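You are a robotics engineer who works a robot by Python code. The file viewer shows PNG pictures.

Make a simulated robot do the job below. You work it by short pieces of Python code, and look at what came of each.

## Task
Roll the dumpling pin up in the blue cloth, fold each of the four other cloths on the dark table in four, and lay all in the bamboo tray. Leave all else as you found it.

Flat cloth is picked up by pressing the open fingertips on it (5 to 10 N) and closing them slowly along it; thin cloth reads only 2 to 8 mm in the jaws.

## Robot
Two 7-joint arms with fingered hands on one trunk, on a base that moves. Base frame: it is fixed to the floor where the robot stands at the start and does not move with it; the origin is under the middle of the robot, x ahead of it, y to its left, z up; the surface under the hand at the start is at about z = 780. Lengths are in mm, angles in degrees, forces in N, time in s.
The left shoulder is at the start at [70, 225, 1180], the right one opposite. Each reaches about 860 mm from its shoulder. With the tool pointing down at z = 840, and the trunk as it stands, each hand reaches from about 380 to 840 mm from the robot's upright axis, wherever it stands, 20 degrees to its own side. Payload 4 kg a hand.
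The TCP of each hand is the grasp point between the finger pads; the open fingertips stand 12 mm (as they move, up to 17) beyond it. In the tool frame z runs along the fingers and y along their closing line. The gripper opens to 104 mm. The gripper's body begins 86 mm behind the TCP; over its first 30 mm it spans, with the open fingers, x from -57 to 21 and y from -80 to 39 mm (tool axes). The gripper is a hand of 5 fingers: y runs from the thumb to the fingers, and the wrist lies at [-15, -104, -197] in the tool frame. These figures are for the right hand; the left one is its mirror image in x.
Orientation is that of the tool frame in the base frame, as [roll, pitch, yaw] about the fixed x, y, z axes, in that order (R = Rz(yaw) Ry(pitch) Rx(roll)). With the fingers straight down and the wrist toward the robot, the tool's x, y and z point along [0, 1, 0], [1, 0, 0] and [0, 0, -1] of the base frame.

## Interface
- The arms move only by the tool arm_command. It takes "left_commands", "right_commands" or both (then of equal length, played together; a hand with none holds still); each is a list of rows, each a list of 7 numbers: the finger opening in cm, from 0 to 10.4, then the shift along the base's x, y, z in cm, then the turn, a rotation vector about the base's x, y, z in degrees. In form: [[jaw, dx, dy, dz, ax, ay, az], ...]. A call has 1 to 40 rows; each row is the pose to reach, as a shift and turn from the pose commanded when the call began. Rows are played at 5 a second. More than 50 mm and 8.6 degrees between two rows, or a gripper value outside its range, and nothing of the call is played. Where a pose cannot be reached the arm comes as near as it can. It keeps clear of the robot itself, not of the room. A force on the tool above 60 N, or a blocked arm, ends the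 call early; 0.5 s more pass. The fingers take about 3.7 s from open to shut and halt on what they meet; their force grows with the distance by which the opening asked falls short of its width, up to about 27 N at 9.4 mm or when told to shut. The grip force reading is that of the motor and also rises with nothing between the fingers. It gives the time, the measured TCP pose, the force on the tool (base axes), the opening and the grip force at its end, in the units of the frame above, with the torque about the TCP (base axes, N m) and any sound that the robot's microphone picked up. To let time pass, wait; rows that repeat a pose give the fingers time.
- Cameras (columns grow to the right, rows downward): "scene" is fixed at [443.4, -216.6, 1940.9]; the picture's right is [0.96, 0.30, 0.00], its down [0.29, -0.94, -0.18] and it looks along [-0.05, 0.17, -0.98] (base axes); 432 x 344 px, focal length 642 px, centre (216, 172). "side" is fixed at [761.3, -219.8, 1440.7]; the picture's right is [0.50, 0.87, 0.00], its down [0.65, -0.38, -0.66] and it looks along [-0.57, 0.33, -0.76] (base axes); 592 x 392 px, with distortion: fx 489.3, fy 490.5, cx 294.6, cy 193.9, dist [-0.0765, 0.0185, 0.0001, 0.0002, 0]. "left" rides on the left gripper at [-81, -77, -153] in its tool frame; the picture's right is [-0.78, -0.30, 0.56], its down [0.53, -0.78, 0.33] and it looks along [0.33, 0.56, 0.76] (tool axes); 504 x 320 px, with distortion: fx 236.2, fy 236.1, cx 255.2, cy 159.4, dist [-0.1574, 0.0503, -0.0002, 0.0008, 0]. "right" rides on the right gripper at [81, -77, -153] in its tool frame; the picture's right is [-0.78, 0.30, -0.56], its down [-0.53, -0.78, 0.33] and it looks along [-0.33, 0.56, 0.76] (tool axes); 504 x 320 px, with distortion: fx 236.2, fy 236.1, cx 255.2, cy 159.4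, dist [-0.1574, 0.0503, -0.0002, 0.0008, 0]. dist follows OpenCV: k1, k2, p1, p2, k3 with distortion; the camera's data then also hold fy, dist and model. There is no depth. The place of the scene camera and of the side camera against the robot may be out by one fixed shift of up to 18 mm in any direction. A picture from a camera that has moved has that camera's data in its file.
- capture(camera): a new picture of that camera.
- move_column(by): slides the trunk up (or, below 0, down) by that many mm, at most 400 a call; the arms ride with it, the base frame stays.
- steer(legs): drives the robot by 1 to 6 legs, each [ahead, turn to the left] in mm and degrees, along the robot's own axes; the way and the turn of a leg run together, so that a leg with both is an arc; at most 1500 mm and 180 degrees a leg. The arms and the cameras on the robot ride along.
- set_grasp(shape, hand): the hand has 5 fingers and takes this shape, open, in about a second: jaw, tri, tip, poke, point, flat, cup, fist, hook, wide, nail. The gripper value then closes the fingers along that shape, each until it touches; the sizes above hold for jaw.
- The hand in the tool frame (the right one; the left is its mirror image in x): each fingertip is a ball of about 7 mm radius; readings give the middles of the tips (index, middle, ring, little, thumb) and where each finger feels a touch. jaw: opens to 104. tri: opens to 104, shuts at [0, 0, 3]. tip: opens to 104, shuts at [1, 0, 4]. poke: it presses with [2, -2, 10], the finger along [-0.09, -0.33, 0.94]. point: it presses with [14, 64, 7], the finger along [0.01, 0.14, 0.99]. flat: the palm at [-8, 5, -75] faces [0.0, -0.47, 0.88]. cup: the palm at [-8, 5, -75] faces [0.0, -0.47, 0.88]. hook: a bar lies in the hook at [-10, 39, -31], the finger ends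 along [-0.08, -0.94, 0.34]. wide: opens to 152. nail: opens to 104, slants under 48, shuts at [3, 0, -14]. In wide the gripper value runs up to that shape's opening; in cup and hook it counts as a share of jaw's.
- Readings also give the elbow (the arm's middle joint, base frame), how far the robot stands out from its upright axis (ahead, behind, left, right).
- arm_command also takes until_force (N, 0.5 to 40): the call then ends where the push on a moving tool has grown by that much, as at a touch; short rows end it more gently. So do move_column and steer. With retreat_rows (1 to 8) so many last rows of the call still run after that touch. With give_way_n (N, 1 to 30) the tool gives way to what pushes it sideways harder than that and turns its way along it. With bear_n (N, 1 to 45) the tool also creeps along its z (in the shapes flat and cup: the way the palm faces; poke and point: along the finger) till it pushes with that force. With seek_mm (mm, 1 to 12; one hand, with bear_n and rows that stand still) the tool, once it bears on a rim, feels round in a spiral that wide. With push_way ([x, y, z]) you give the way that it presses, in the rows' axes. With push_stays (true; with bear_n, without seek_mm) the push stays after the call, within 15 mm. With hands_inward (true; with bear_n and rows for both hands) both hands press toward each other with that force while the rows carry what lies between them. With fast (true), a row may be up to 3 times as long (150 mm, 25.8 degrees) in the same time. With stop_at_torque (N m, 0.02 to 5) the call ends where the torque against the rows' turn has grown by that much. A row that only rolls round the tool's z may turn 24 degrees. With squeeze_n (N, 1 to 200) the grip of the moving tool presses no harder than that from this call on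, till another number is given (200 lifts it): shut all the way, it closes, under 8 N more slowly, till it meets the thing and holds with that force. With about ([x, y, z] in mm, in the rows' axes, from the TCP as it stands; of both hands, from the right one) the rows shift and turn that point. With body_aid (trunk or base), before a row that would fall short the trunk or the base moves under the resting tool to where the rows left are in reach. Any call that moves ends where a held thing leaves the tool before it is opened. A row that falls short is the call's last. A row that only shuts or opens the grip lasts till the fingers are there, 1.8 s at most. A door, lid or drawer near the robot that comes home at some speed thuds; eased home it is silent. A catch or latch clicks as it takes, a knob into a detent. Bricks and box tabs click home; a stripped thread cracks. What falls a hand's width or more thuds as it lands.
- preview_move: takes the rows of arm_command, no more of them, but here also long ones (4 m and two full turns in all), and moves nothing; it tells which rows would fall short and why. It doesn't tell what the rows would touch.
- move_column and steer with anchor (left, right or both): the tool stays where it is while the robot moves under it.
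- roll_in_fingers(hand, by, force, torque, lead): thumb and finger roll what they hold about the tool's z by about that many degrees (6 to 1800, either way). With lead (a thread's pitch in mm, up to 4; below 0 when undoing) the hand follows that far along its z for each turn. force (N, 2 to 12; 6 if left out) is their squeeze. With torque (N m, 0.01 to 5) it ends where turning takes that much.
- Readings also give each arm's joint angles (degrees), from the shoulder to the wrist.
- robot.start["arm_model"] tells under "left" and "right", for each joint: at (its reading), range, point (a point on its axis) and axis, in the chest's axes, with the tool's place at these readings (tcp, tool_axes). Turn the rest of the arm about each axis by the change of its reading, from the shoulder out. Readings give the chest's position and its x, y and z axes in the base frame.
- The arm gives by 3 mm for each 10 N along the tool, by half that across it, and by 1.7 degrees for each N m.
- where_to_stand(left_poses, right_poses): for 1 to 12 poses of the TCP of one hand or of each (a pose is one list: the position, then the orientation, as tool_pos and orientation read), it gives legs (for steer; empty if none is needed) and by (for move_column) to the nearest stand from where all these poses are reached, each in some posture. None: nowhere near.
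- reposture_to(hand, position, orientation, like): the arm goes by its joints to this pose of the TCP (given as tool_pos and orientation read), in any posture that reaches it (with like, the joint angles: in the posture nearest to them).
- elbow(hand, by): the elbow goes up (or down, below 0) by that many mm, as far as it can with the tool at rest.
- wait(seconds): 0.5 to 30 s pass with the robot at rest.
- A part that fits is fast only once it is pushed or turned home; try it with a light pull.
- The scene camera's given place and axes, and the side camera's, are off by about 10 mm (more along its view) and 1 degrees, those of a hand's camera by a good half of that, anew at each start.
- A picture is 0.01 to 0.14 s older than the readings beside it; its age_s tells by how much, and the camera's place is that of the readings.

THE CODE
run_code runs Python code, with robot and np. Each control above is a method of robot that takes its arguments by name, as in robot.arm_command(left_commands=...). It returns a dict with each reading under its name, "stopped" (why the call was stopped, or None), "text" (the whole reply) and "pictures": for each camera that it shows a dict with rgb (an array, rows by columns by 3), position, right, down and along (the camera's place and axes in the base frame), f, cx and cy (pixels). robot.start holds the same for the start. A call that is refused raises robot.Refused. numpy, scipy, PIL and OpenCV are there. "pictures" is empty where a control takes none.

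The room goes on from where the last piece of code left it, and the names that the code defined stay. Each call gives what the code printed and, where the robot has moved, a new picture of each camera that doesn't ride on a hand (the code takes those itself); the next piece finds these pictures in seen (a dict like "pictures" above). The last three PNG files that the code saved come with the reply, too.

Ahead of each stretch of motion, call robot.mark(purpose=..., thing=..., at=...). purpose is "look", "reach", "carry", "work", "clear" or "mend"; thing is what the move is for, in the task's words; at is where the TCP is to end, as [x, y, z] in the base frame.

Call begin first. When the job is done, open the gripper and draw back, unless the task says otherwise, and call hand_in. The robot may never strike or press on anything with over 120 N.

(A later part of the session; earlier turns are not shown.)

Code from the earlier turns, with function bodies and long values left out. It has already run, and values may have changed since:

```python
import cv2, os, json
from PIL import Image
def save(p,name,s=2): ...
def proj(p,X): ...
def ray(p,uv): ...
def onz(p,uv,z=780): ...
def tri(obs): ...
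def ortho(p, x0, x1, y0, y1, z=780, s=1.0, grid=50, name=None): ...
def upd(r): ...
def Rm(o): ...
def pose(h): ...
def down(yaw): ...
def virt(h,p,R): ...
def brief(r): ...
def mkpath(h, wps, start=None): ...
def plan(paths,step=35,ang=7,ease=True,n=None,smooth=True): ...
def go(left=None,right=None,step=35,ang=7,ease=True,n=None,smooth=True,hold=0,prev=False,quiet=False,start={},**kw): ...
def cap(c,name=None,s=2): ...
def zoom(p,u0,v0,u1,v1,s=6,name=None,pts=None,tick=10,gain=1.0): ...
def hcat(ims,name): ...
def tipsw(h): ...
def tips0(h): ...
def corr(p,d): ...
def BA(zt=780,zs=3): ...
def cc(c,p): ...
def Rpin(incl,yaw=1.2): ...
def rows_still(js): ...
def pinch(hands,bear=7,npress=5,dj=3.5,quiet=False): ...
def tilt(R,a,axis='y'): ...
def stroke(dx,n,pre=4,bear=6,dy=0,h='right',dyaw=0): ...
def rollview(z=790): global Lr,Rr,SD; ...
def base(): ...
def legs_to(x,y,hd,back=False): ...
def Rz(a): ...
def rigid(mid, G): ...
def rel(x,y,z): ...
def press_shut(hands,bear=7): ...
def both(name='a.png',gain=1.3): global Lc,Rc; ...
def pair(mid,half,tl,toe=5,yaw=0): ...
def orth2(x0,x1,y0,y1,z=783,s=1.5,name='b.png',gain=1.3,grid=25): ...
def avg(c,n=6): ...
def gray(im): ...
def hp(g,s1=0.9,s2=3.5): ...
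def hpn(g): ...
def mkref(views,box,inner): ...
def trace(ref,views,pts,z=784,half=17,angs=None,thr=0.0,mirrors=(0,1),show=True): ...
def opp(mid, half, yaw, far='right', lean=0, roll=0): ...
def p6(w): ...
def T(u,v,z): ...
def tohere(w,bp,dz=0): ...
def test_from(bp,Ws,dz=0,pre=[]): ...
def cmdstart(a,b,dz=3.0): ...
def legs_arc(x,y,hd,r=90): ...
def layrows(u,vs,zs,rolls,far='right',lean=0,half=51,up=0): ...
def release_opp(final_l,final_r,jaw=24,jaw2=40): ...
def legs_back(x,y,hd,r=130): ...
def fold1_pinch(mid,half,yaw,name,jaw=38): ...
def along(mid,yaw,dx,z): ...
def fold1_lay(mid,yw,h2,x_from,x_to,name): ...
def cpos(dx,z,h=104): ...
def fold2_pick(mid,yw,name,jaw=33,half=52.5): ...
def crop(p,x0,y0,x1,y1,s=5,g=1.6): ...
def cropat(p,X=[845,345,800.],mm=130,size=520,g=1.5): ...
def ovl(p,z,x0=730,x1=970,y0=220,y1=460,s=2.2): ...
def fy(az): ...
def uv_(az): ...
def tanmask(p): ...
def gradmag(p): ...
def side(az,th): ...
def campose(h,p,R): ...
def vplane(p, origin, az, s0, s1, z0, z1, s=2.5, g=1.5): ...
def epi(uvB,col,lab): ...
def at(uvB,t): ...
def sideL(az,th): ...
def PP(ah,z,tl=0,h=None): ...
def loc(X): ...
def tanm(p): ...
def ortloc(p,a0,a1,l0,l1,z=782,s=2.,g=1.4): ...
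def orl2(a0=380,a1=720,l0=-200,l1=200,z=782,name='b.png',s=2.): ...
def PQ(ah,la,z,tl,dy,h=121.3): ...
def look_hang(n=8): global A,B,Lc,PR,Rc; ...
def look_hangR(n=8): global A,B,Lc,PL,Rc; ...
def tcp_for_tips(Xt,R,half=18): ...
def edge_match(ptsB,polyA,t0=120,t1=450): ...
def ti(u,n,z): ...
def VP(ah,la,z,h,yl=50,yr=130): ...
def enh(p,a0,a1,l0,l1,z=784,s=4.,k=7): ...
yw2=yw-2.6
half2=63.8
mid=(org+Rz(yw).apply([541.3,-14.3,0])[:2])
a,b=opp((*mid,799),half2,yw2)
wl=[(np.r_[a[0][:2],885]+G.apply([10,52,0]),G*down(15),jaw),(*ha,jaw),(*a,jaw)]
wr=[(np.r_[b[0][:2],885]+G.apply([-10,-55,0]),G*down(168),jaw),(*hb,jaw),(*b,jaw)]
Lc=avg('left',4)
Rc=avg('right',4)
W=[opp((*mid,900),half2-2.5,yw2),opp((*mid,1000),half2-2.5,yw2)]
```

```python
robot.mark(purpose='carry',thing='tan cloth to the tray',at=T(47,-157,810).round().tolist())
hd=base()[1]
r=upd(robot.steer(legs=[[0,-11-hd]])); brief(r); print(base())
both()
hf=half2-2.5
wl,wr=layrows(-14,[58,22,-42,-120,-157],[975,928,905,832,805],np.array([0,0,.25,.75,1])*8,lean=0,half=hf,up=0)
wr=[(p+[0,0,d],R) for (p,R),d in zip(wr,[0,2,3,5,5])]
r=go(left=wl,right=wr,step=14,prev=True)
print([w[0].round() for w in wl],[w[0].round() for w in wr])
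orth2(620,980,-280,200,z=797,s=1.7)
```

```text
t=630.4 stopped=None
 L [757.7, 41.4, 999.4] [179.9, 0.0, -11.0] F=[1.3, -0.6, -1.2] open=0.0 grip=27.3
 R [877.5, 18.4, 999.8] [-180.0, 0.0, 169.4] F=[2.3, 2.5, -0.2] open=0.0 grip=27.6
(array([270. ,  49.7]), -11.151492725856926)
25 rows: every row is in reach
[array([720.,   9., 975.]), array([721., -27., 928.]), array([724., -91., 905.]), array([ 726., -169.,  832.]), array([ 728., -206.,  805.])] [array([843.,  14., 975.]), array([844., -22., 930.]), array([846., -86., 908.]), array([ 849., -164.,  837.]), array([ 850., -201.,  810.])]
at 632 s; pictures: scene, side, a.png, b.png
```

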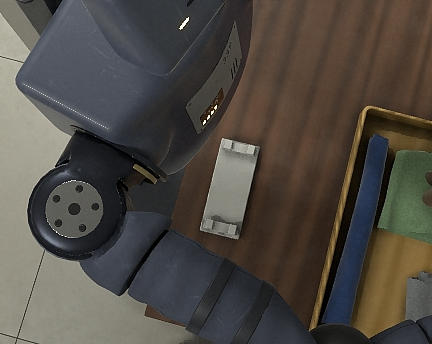

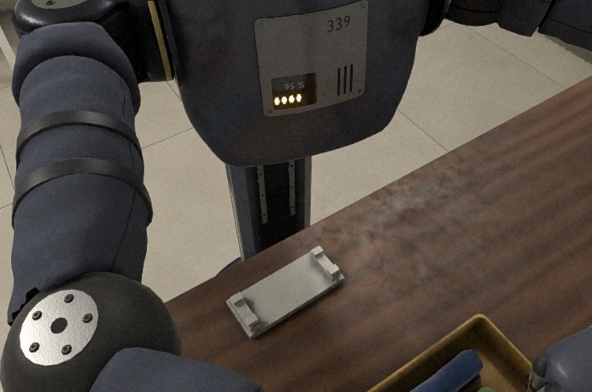

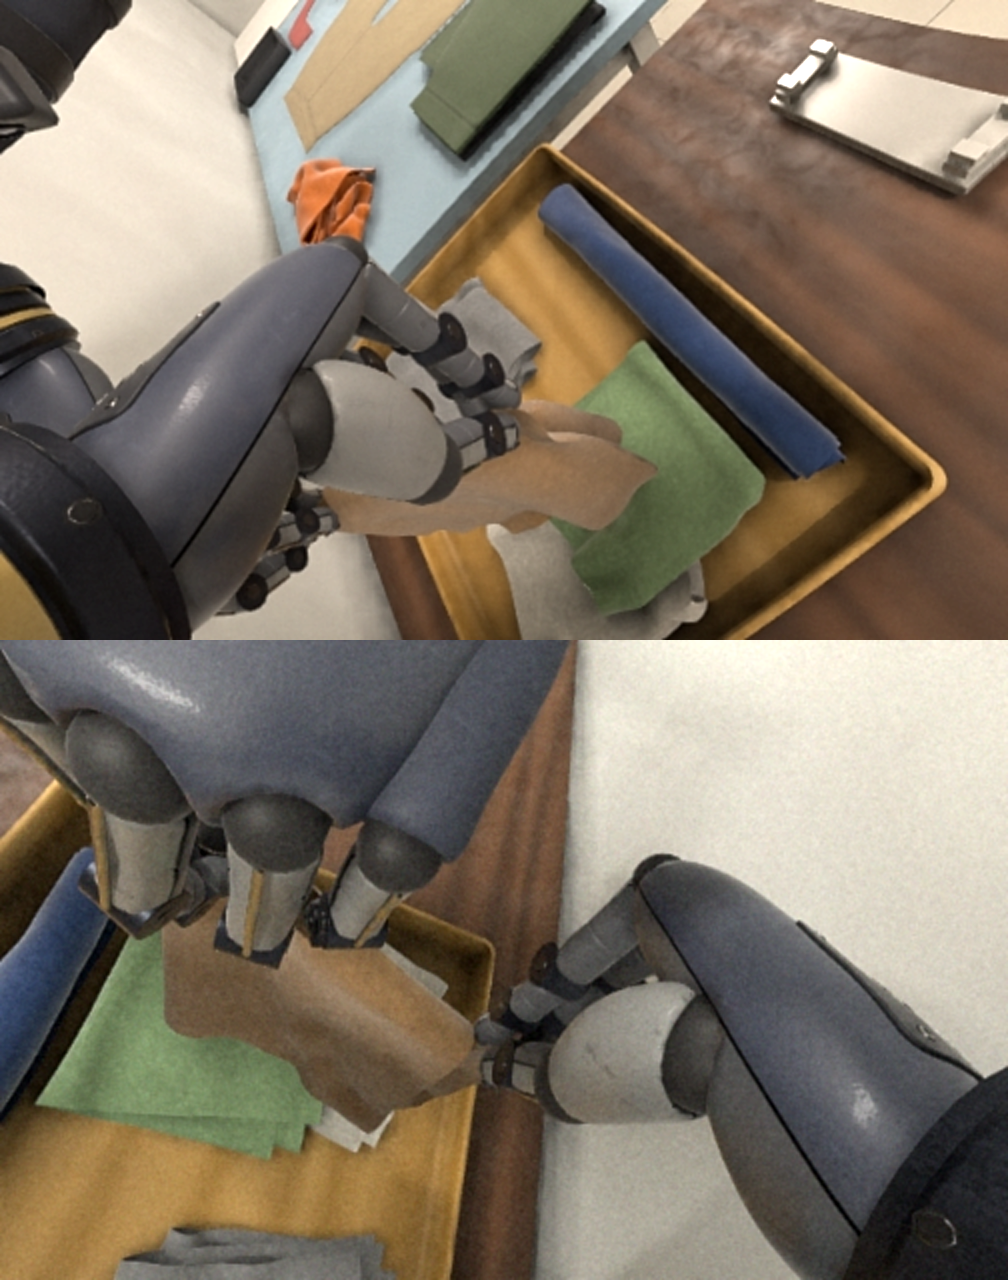

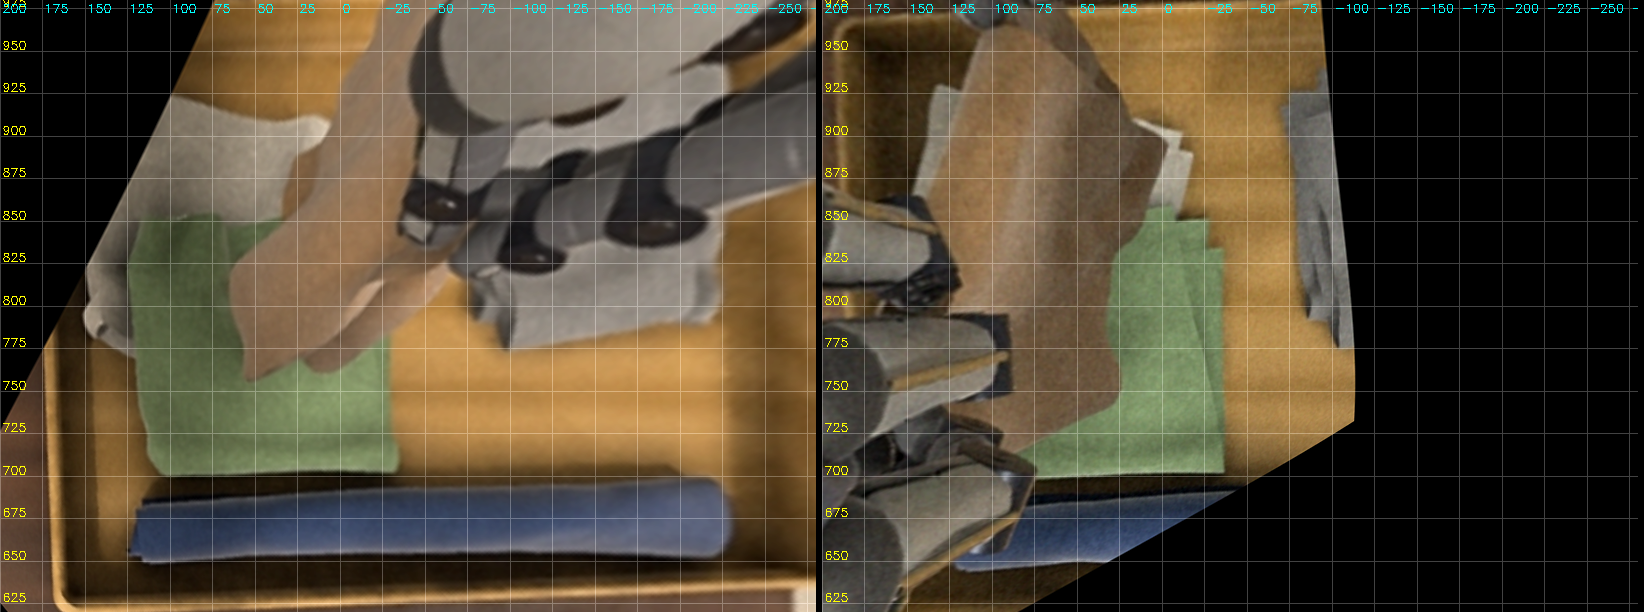

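```python
go(left=wl,right=wr,step=14)
both(); orth2(620,980,-280,200,z=797,s=1.7)
```

```text
t=637.6 stopped=None
 L [727.7, -204.8, 805.6] [-172.2, 0.1, 2.1] F=[0.1, 0.6, -0.4] open=0.0 grip=27.2
 R [850.4, -200.8, 810.1] [172.2, 0.2, -178.0] F=[-2.8, 2.4, 0.7] open=0.0 grip=27.1
  left joints allow a turn about the tool's z of: [40.0, -90.0]
  right joints allow a turn about the tool's z of: [60.0, -10.0]
at 638 s; pictures: scene, side, a.png, b.png
```

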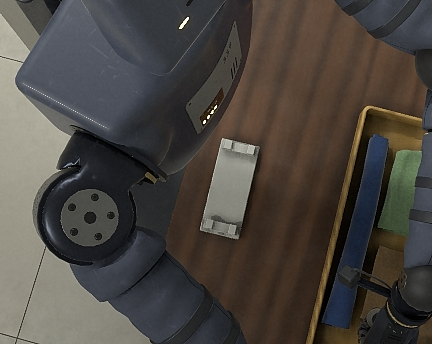

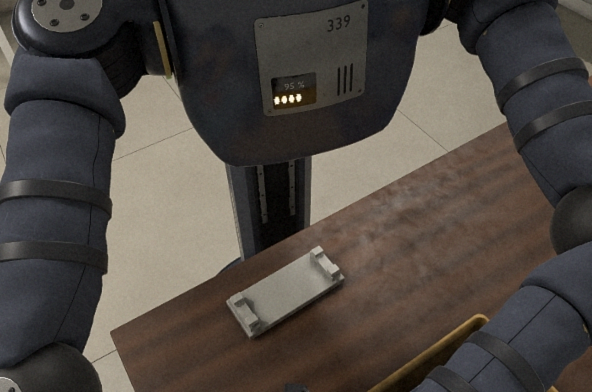

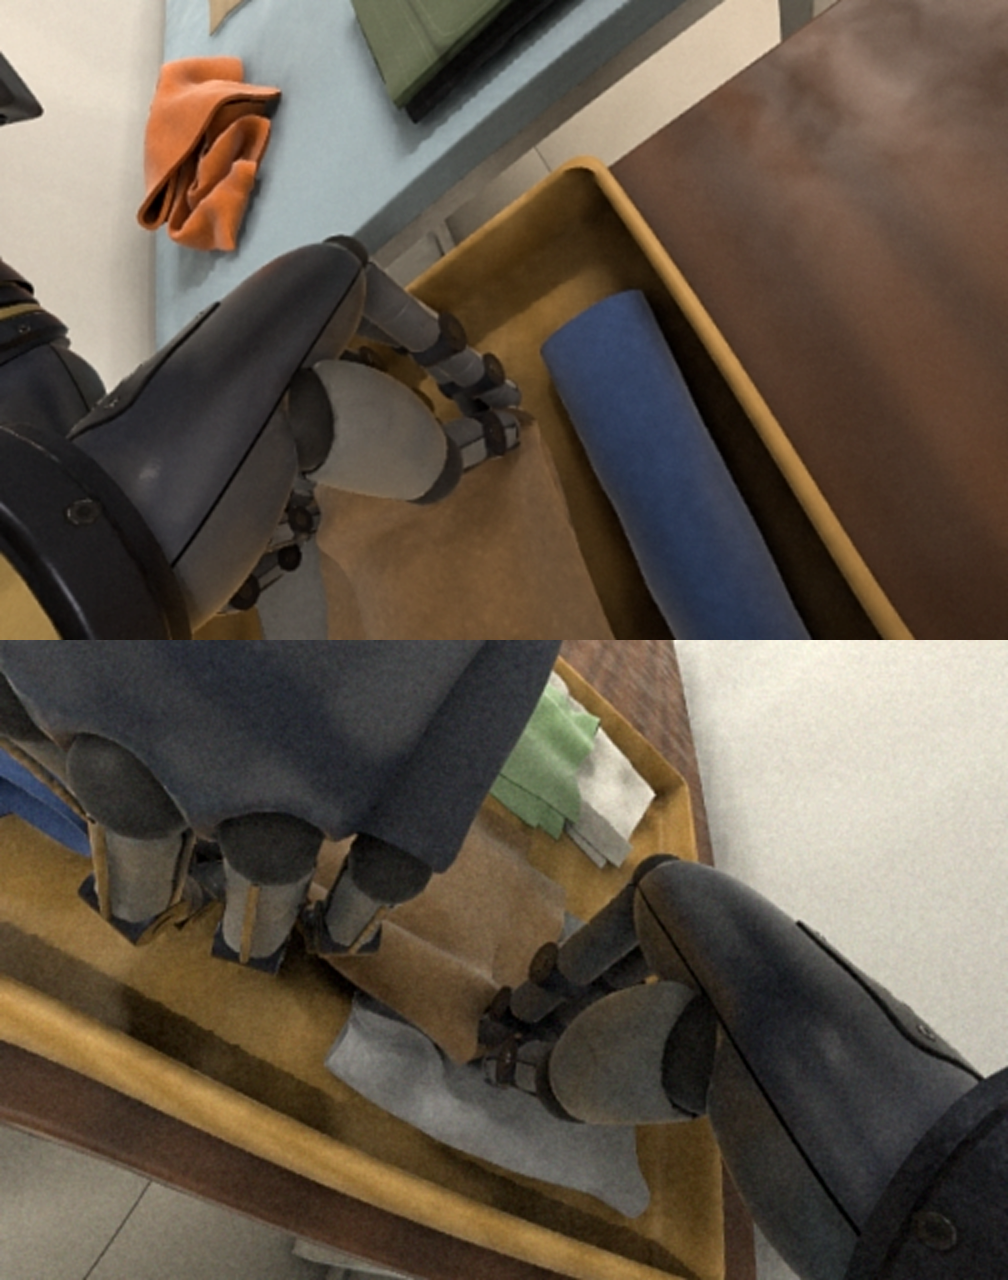

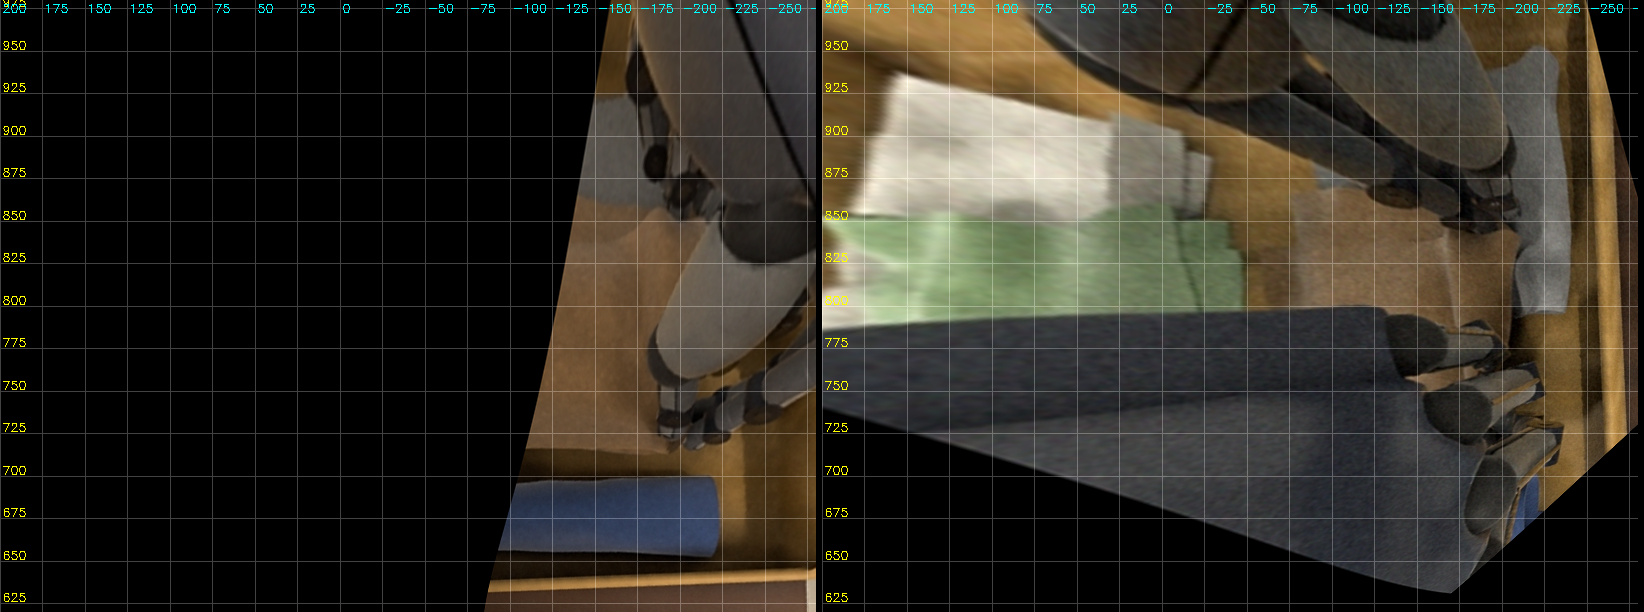

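```python
hd=base()[1]
robot.mark(purpose='clear',thing='tan cloth',at=rel(490,-200,980).round().tolist())
release_opp((rel(490,110,980),down(55+hd)),(rel(490,-200,980),down(120+hd)))
Lc=avg('left',4);Rc=avg('right',4)
both(); orth2(620,980,-280,200,z=797,s=1.7)
```

```text
16 rows: every row is in reach
t=642.4 stopped=None
 L [771.4, 64.4, 979.9] [180.0, 0.2, 43.7] F=[-0.6, 2.5, 0.7] open=38.7 grip=0.1
 R [711.7, -240.4, 980.6] [179.7, -0.3, 108.7] F=[0.0, 1.6, -1.0] open=38.4 grip=0.0
  left joints allow a turn about the tool's z of: [200.0, -130.0]
  right joints allow a turn about the tool's z of: [130.0, -200.0]
at 642 s; pictures: scene, side, a.png, b.png
```

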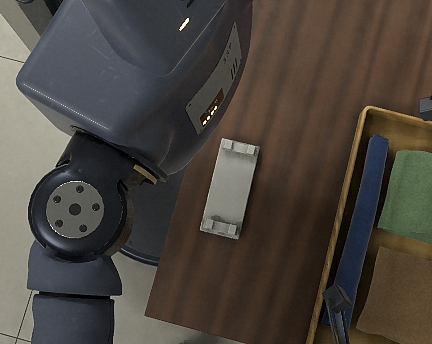

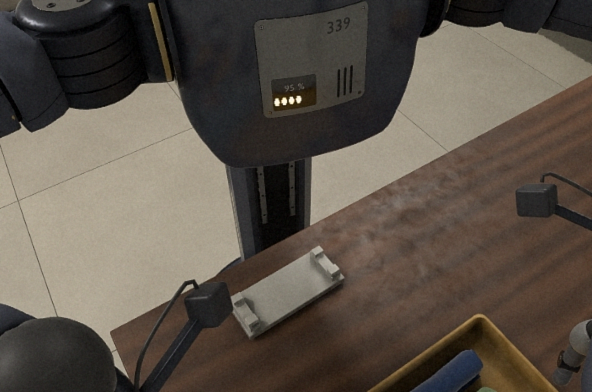

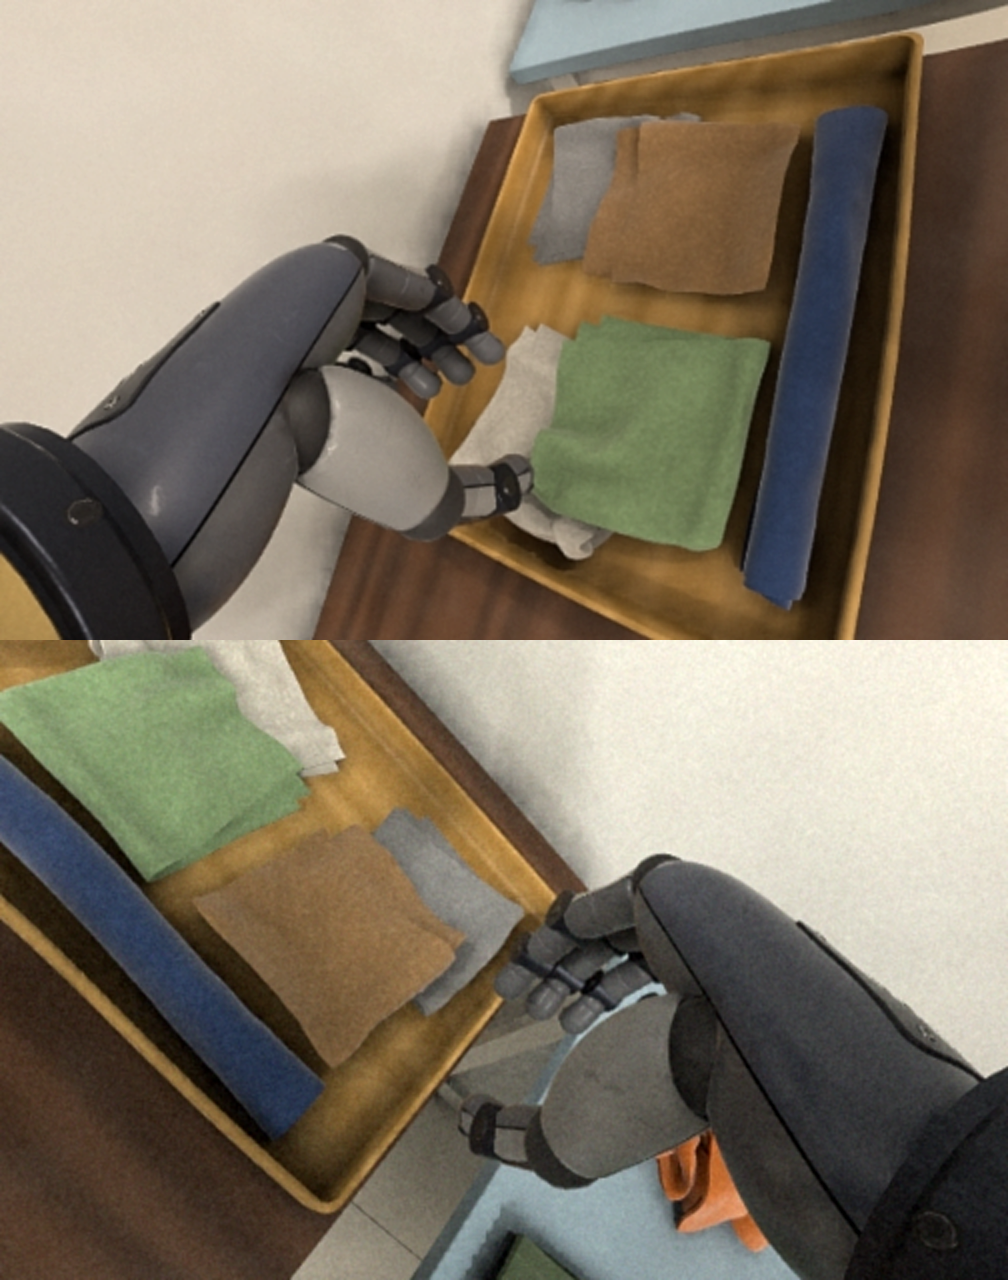

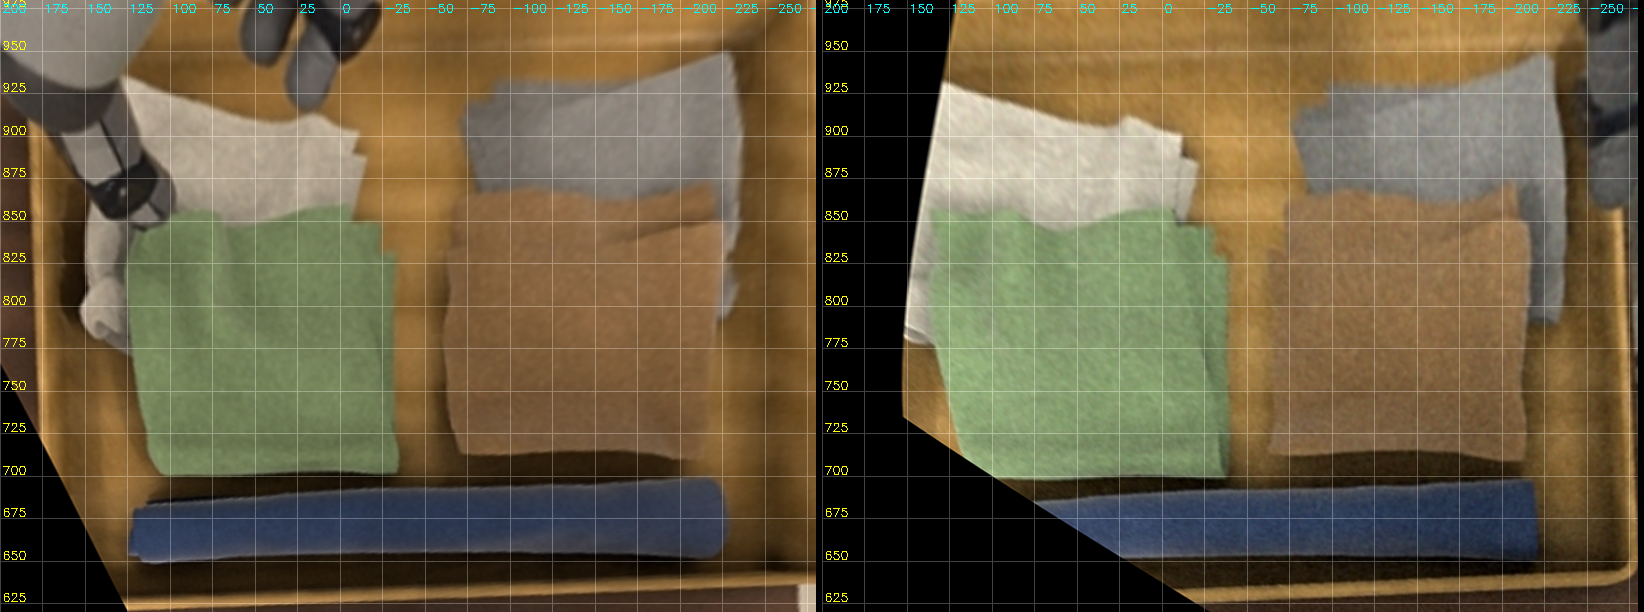

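```python
Lc=avg('left',8);Rc=avg('right',8)
Image.fromarray(zoom(Lc,215,20,465,320,s=5,gain=1.35,tick=50)).save('a.png')
Image.fromarray(zoom(Rc,0,0,290,290,s=4.5,gain=1.35,tick=50)).save('b.png')
```

```text
at 642 s; pictures: a.png, b.png
```

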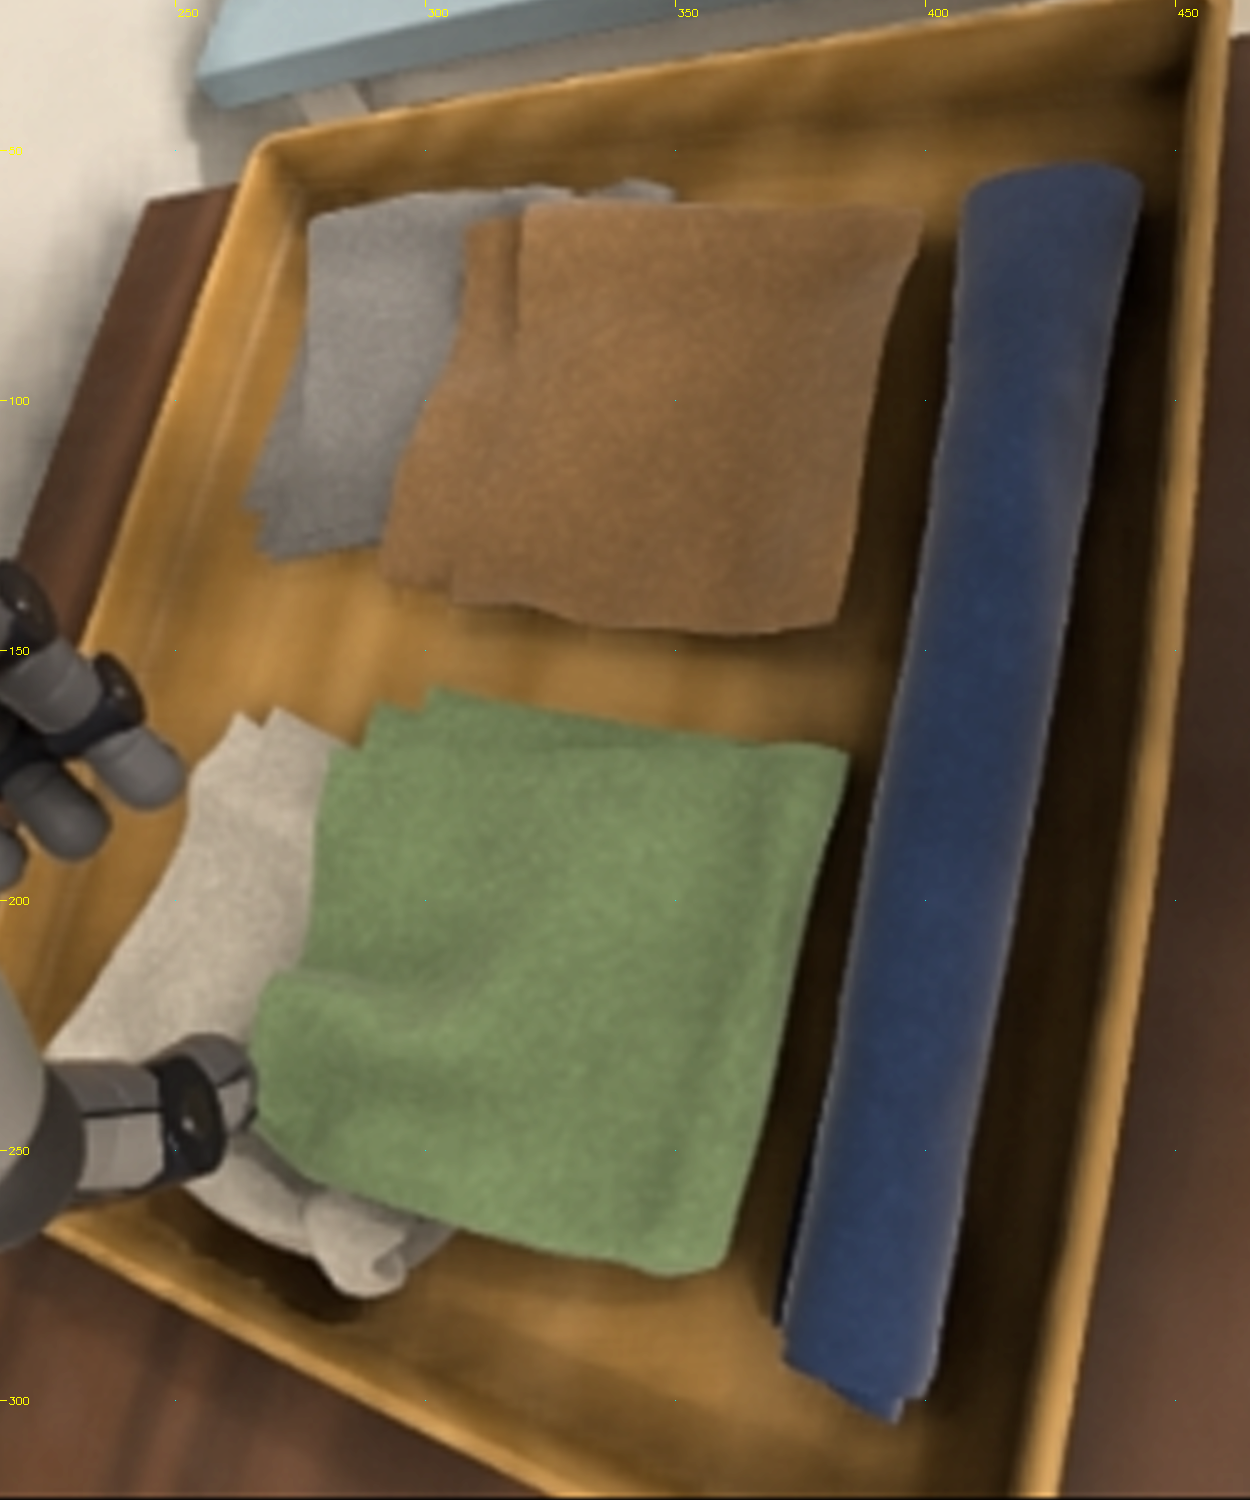

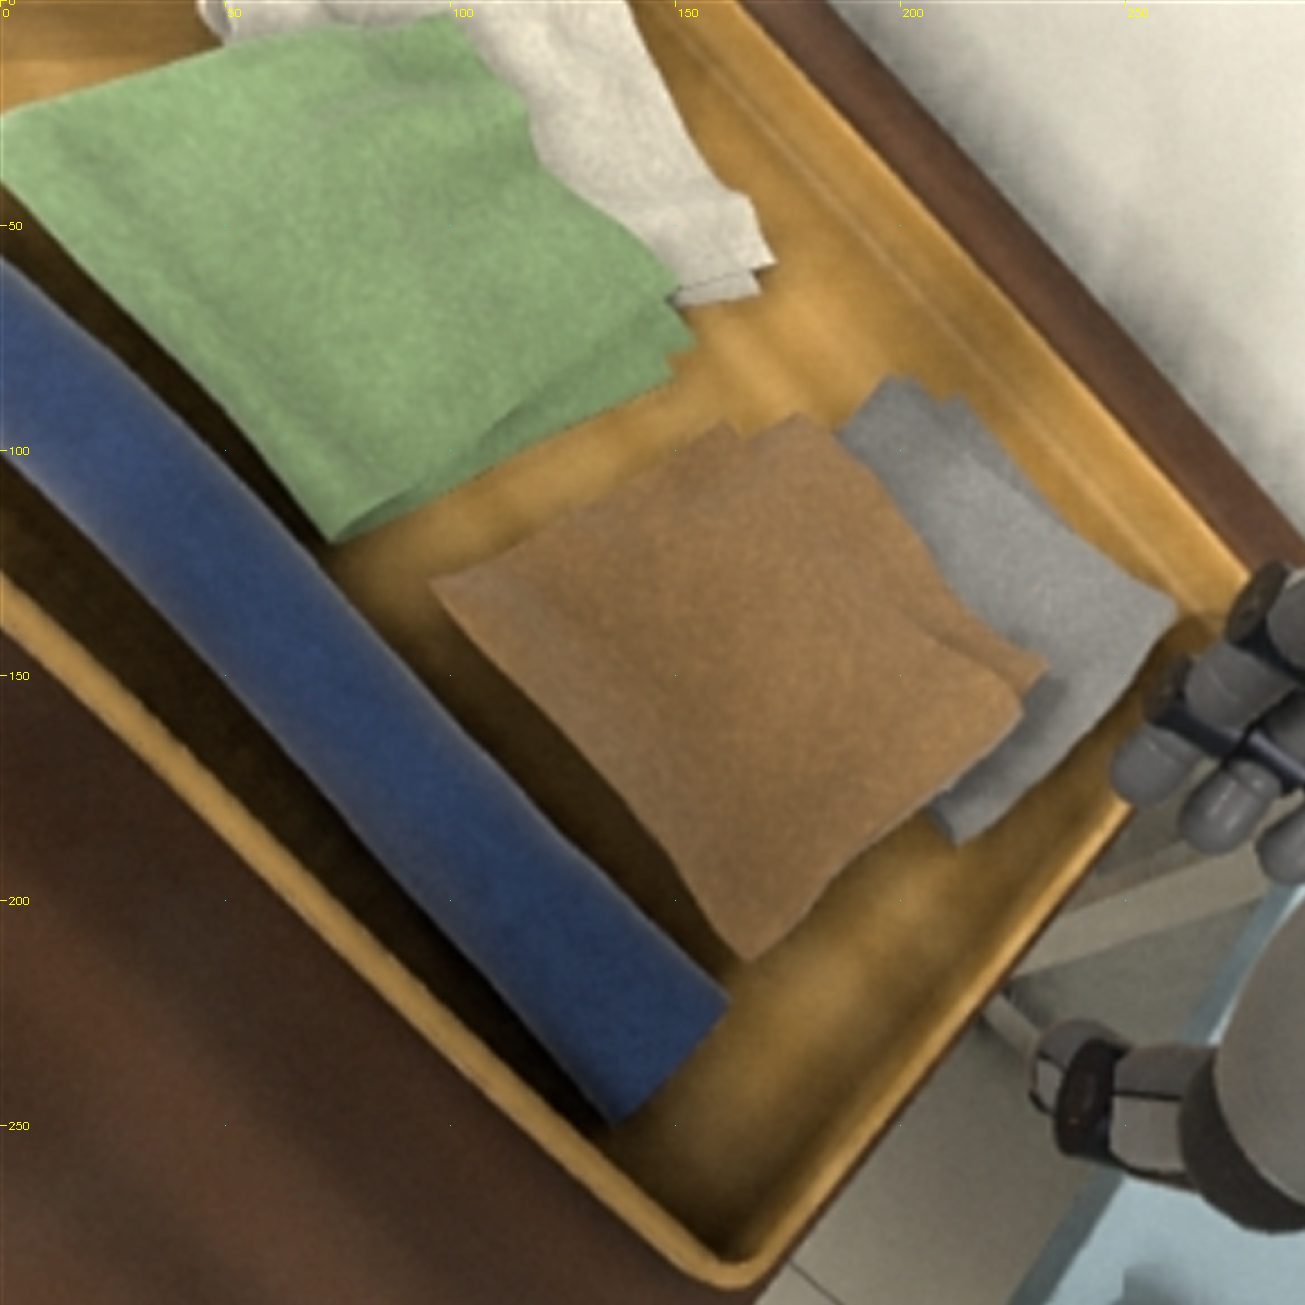

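```python
hd=base()[1]
fl=(rel(400,230,1010),down(60+hd),80); fr=(rel(380,-240,1010),down(120+hd),80)
r=go(left=[fl],right=[fr],step=22,prev=True)
if 'every row is in reach' in r['text']:
    robot.mark(purpose='clear',thing='hands away from the tray',at=fr[0].round().tolist())
    go(left=[fl],right=[fr],step=22)
Lc=avg('left',3);Rc=avg('right',3); both()
s0=np.asarray(robot.start['pictures']['scene']['rgb']).astype(np.uint8); s1=np.asarray(cap('scene')['rgb']).astype(np.uint8)
d0=np.asarray(robot.start['pictures']['side']['rgb']).astype(np.uint8); d1=np.asarray(cap('side')['rgb']).astype(np.uint8)
Image.fromarray(cv2.resize(np.hstack([s0,s1]),None,fx=1.7,fy=1.7)).save('b.png')
Image.fromarray(cv2.resize(np.hstack([d0,d1]),None,fx=1.3,fy=1.3)).save('c.png')
```

```text
8 rows: every row is in reach
t=644.4 stopped=None
 L [706.5, 198.1, 1010.4] [-179.8, -0.5, 48.7] F=[-0.6, -0.3, -1.2] open=79.8 grip=0.1
 R [596.4, -258.5, 1009.6] [-179.9, 0.1, 108.8] F=[1.4, 2.3, 0.0] open=80.7 grip=0.1
  left joints allow a turn about the tool's z of: [210.0, -10.0]
  right joints allow a turn about the tool's z of: [0.0, -220.0]
at 644 s; pictures: scene, side, a.png, b.png, c.png
```

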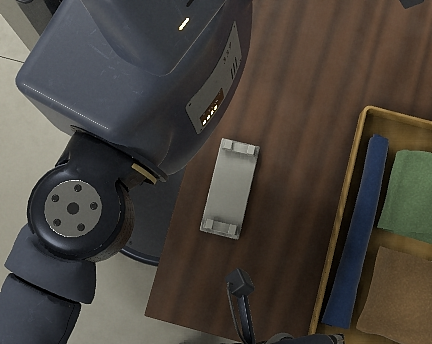

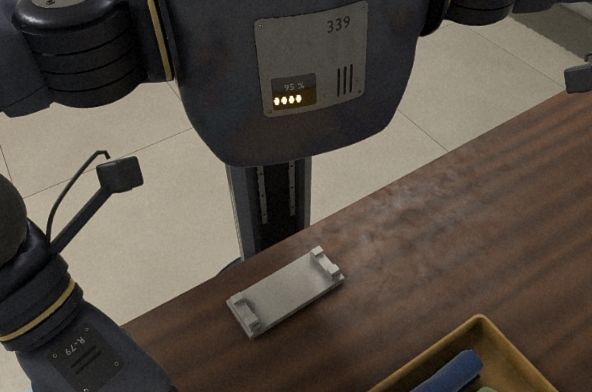

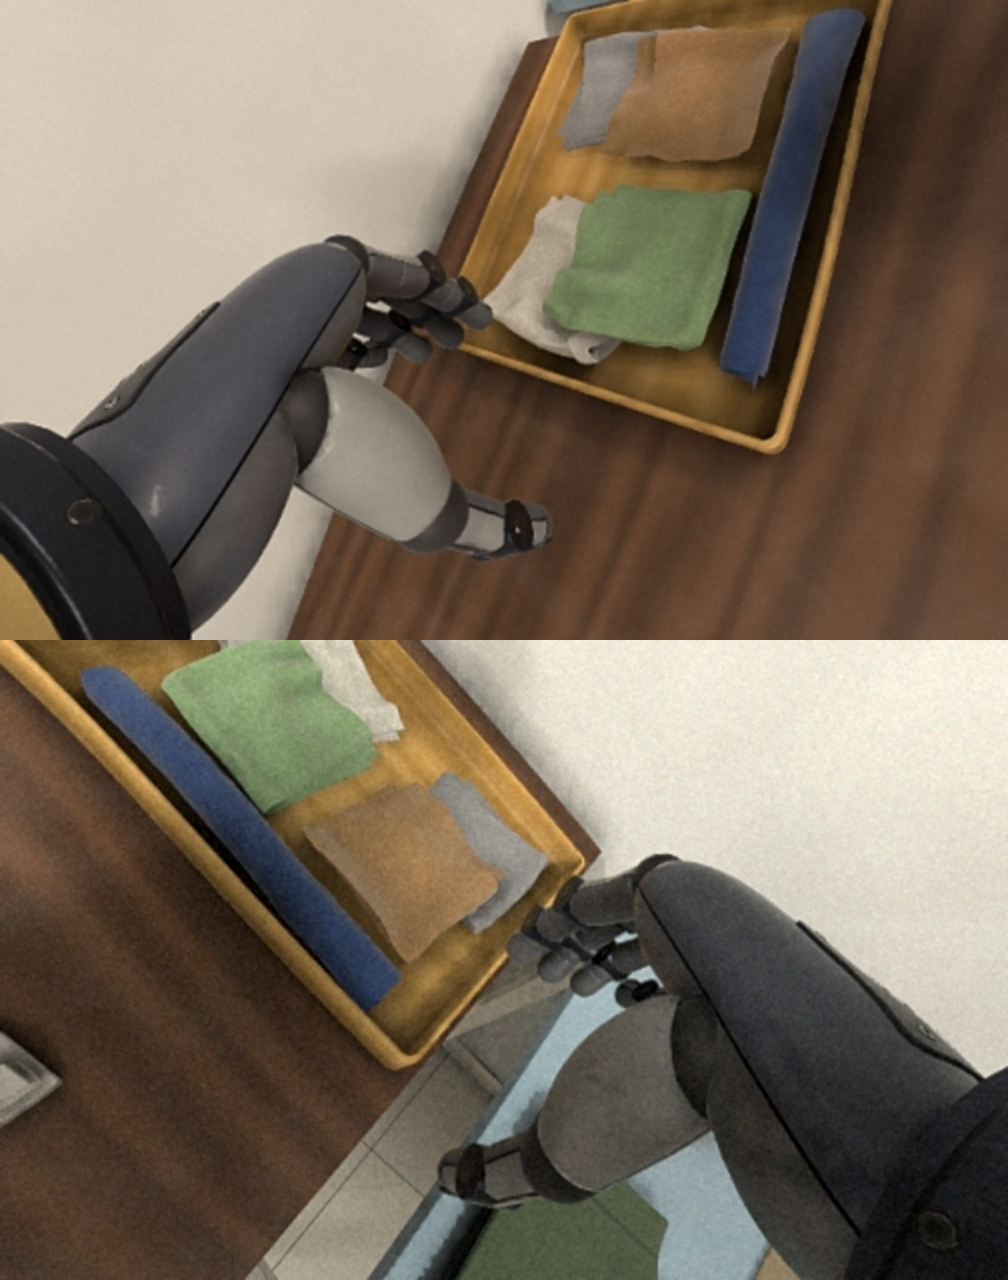

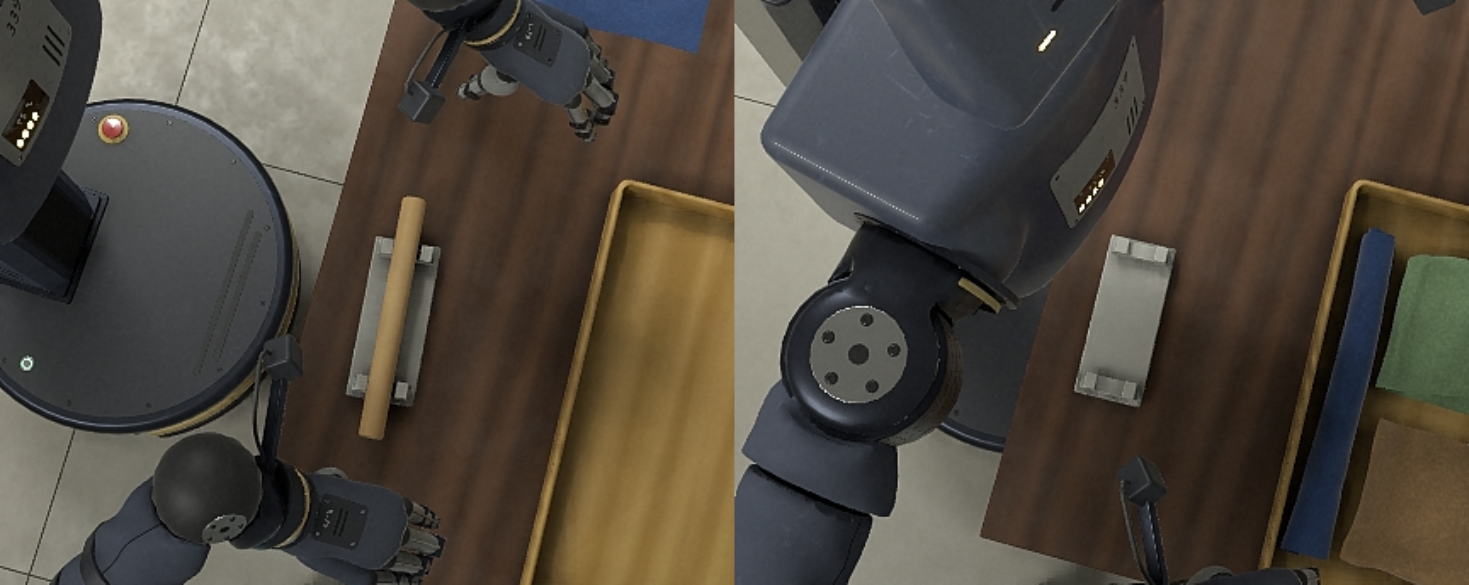

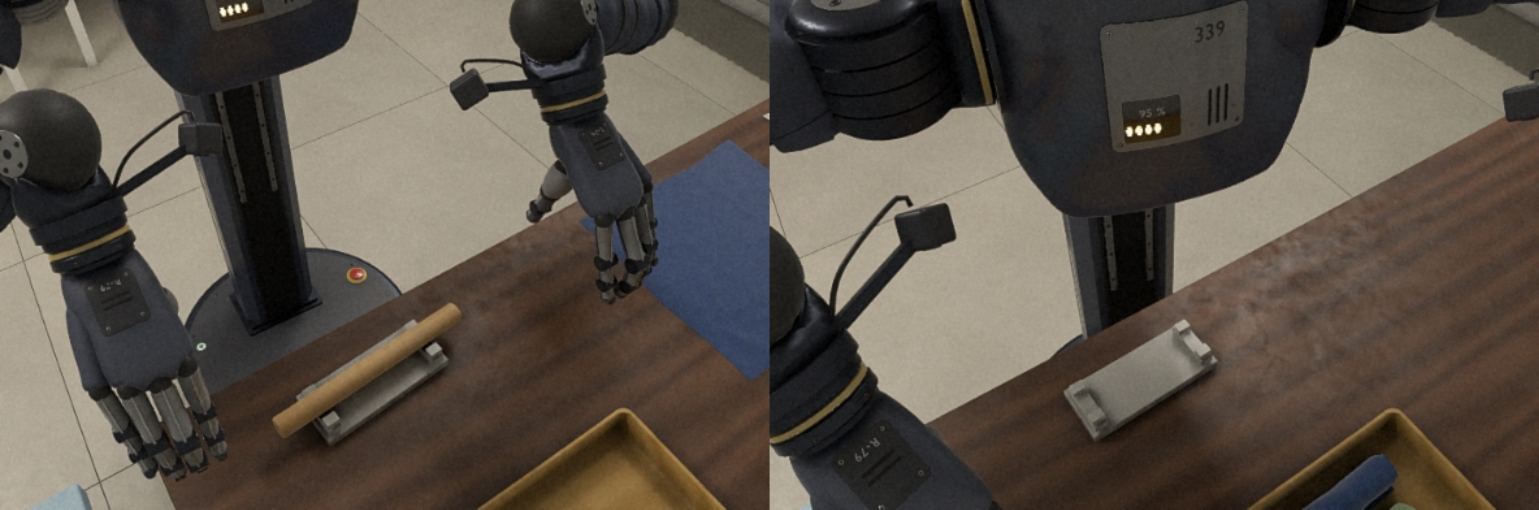

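Request:
hand_in()

```text
Handed in.
```

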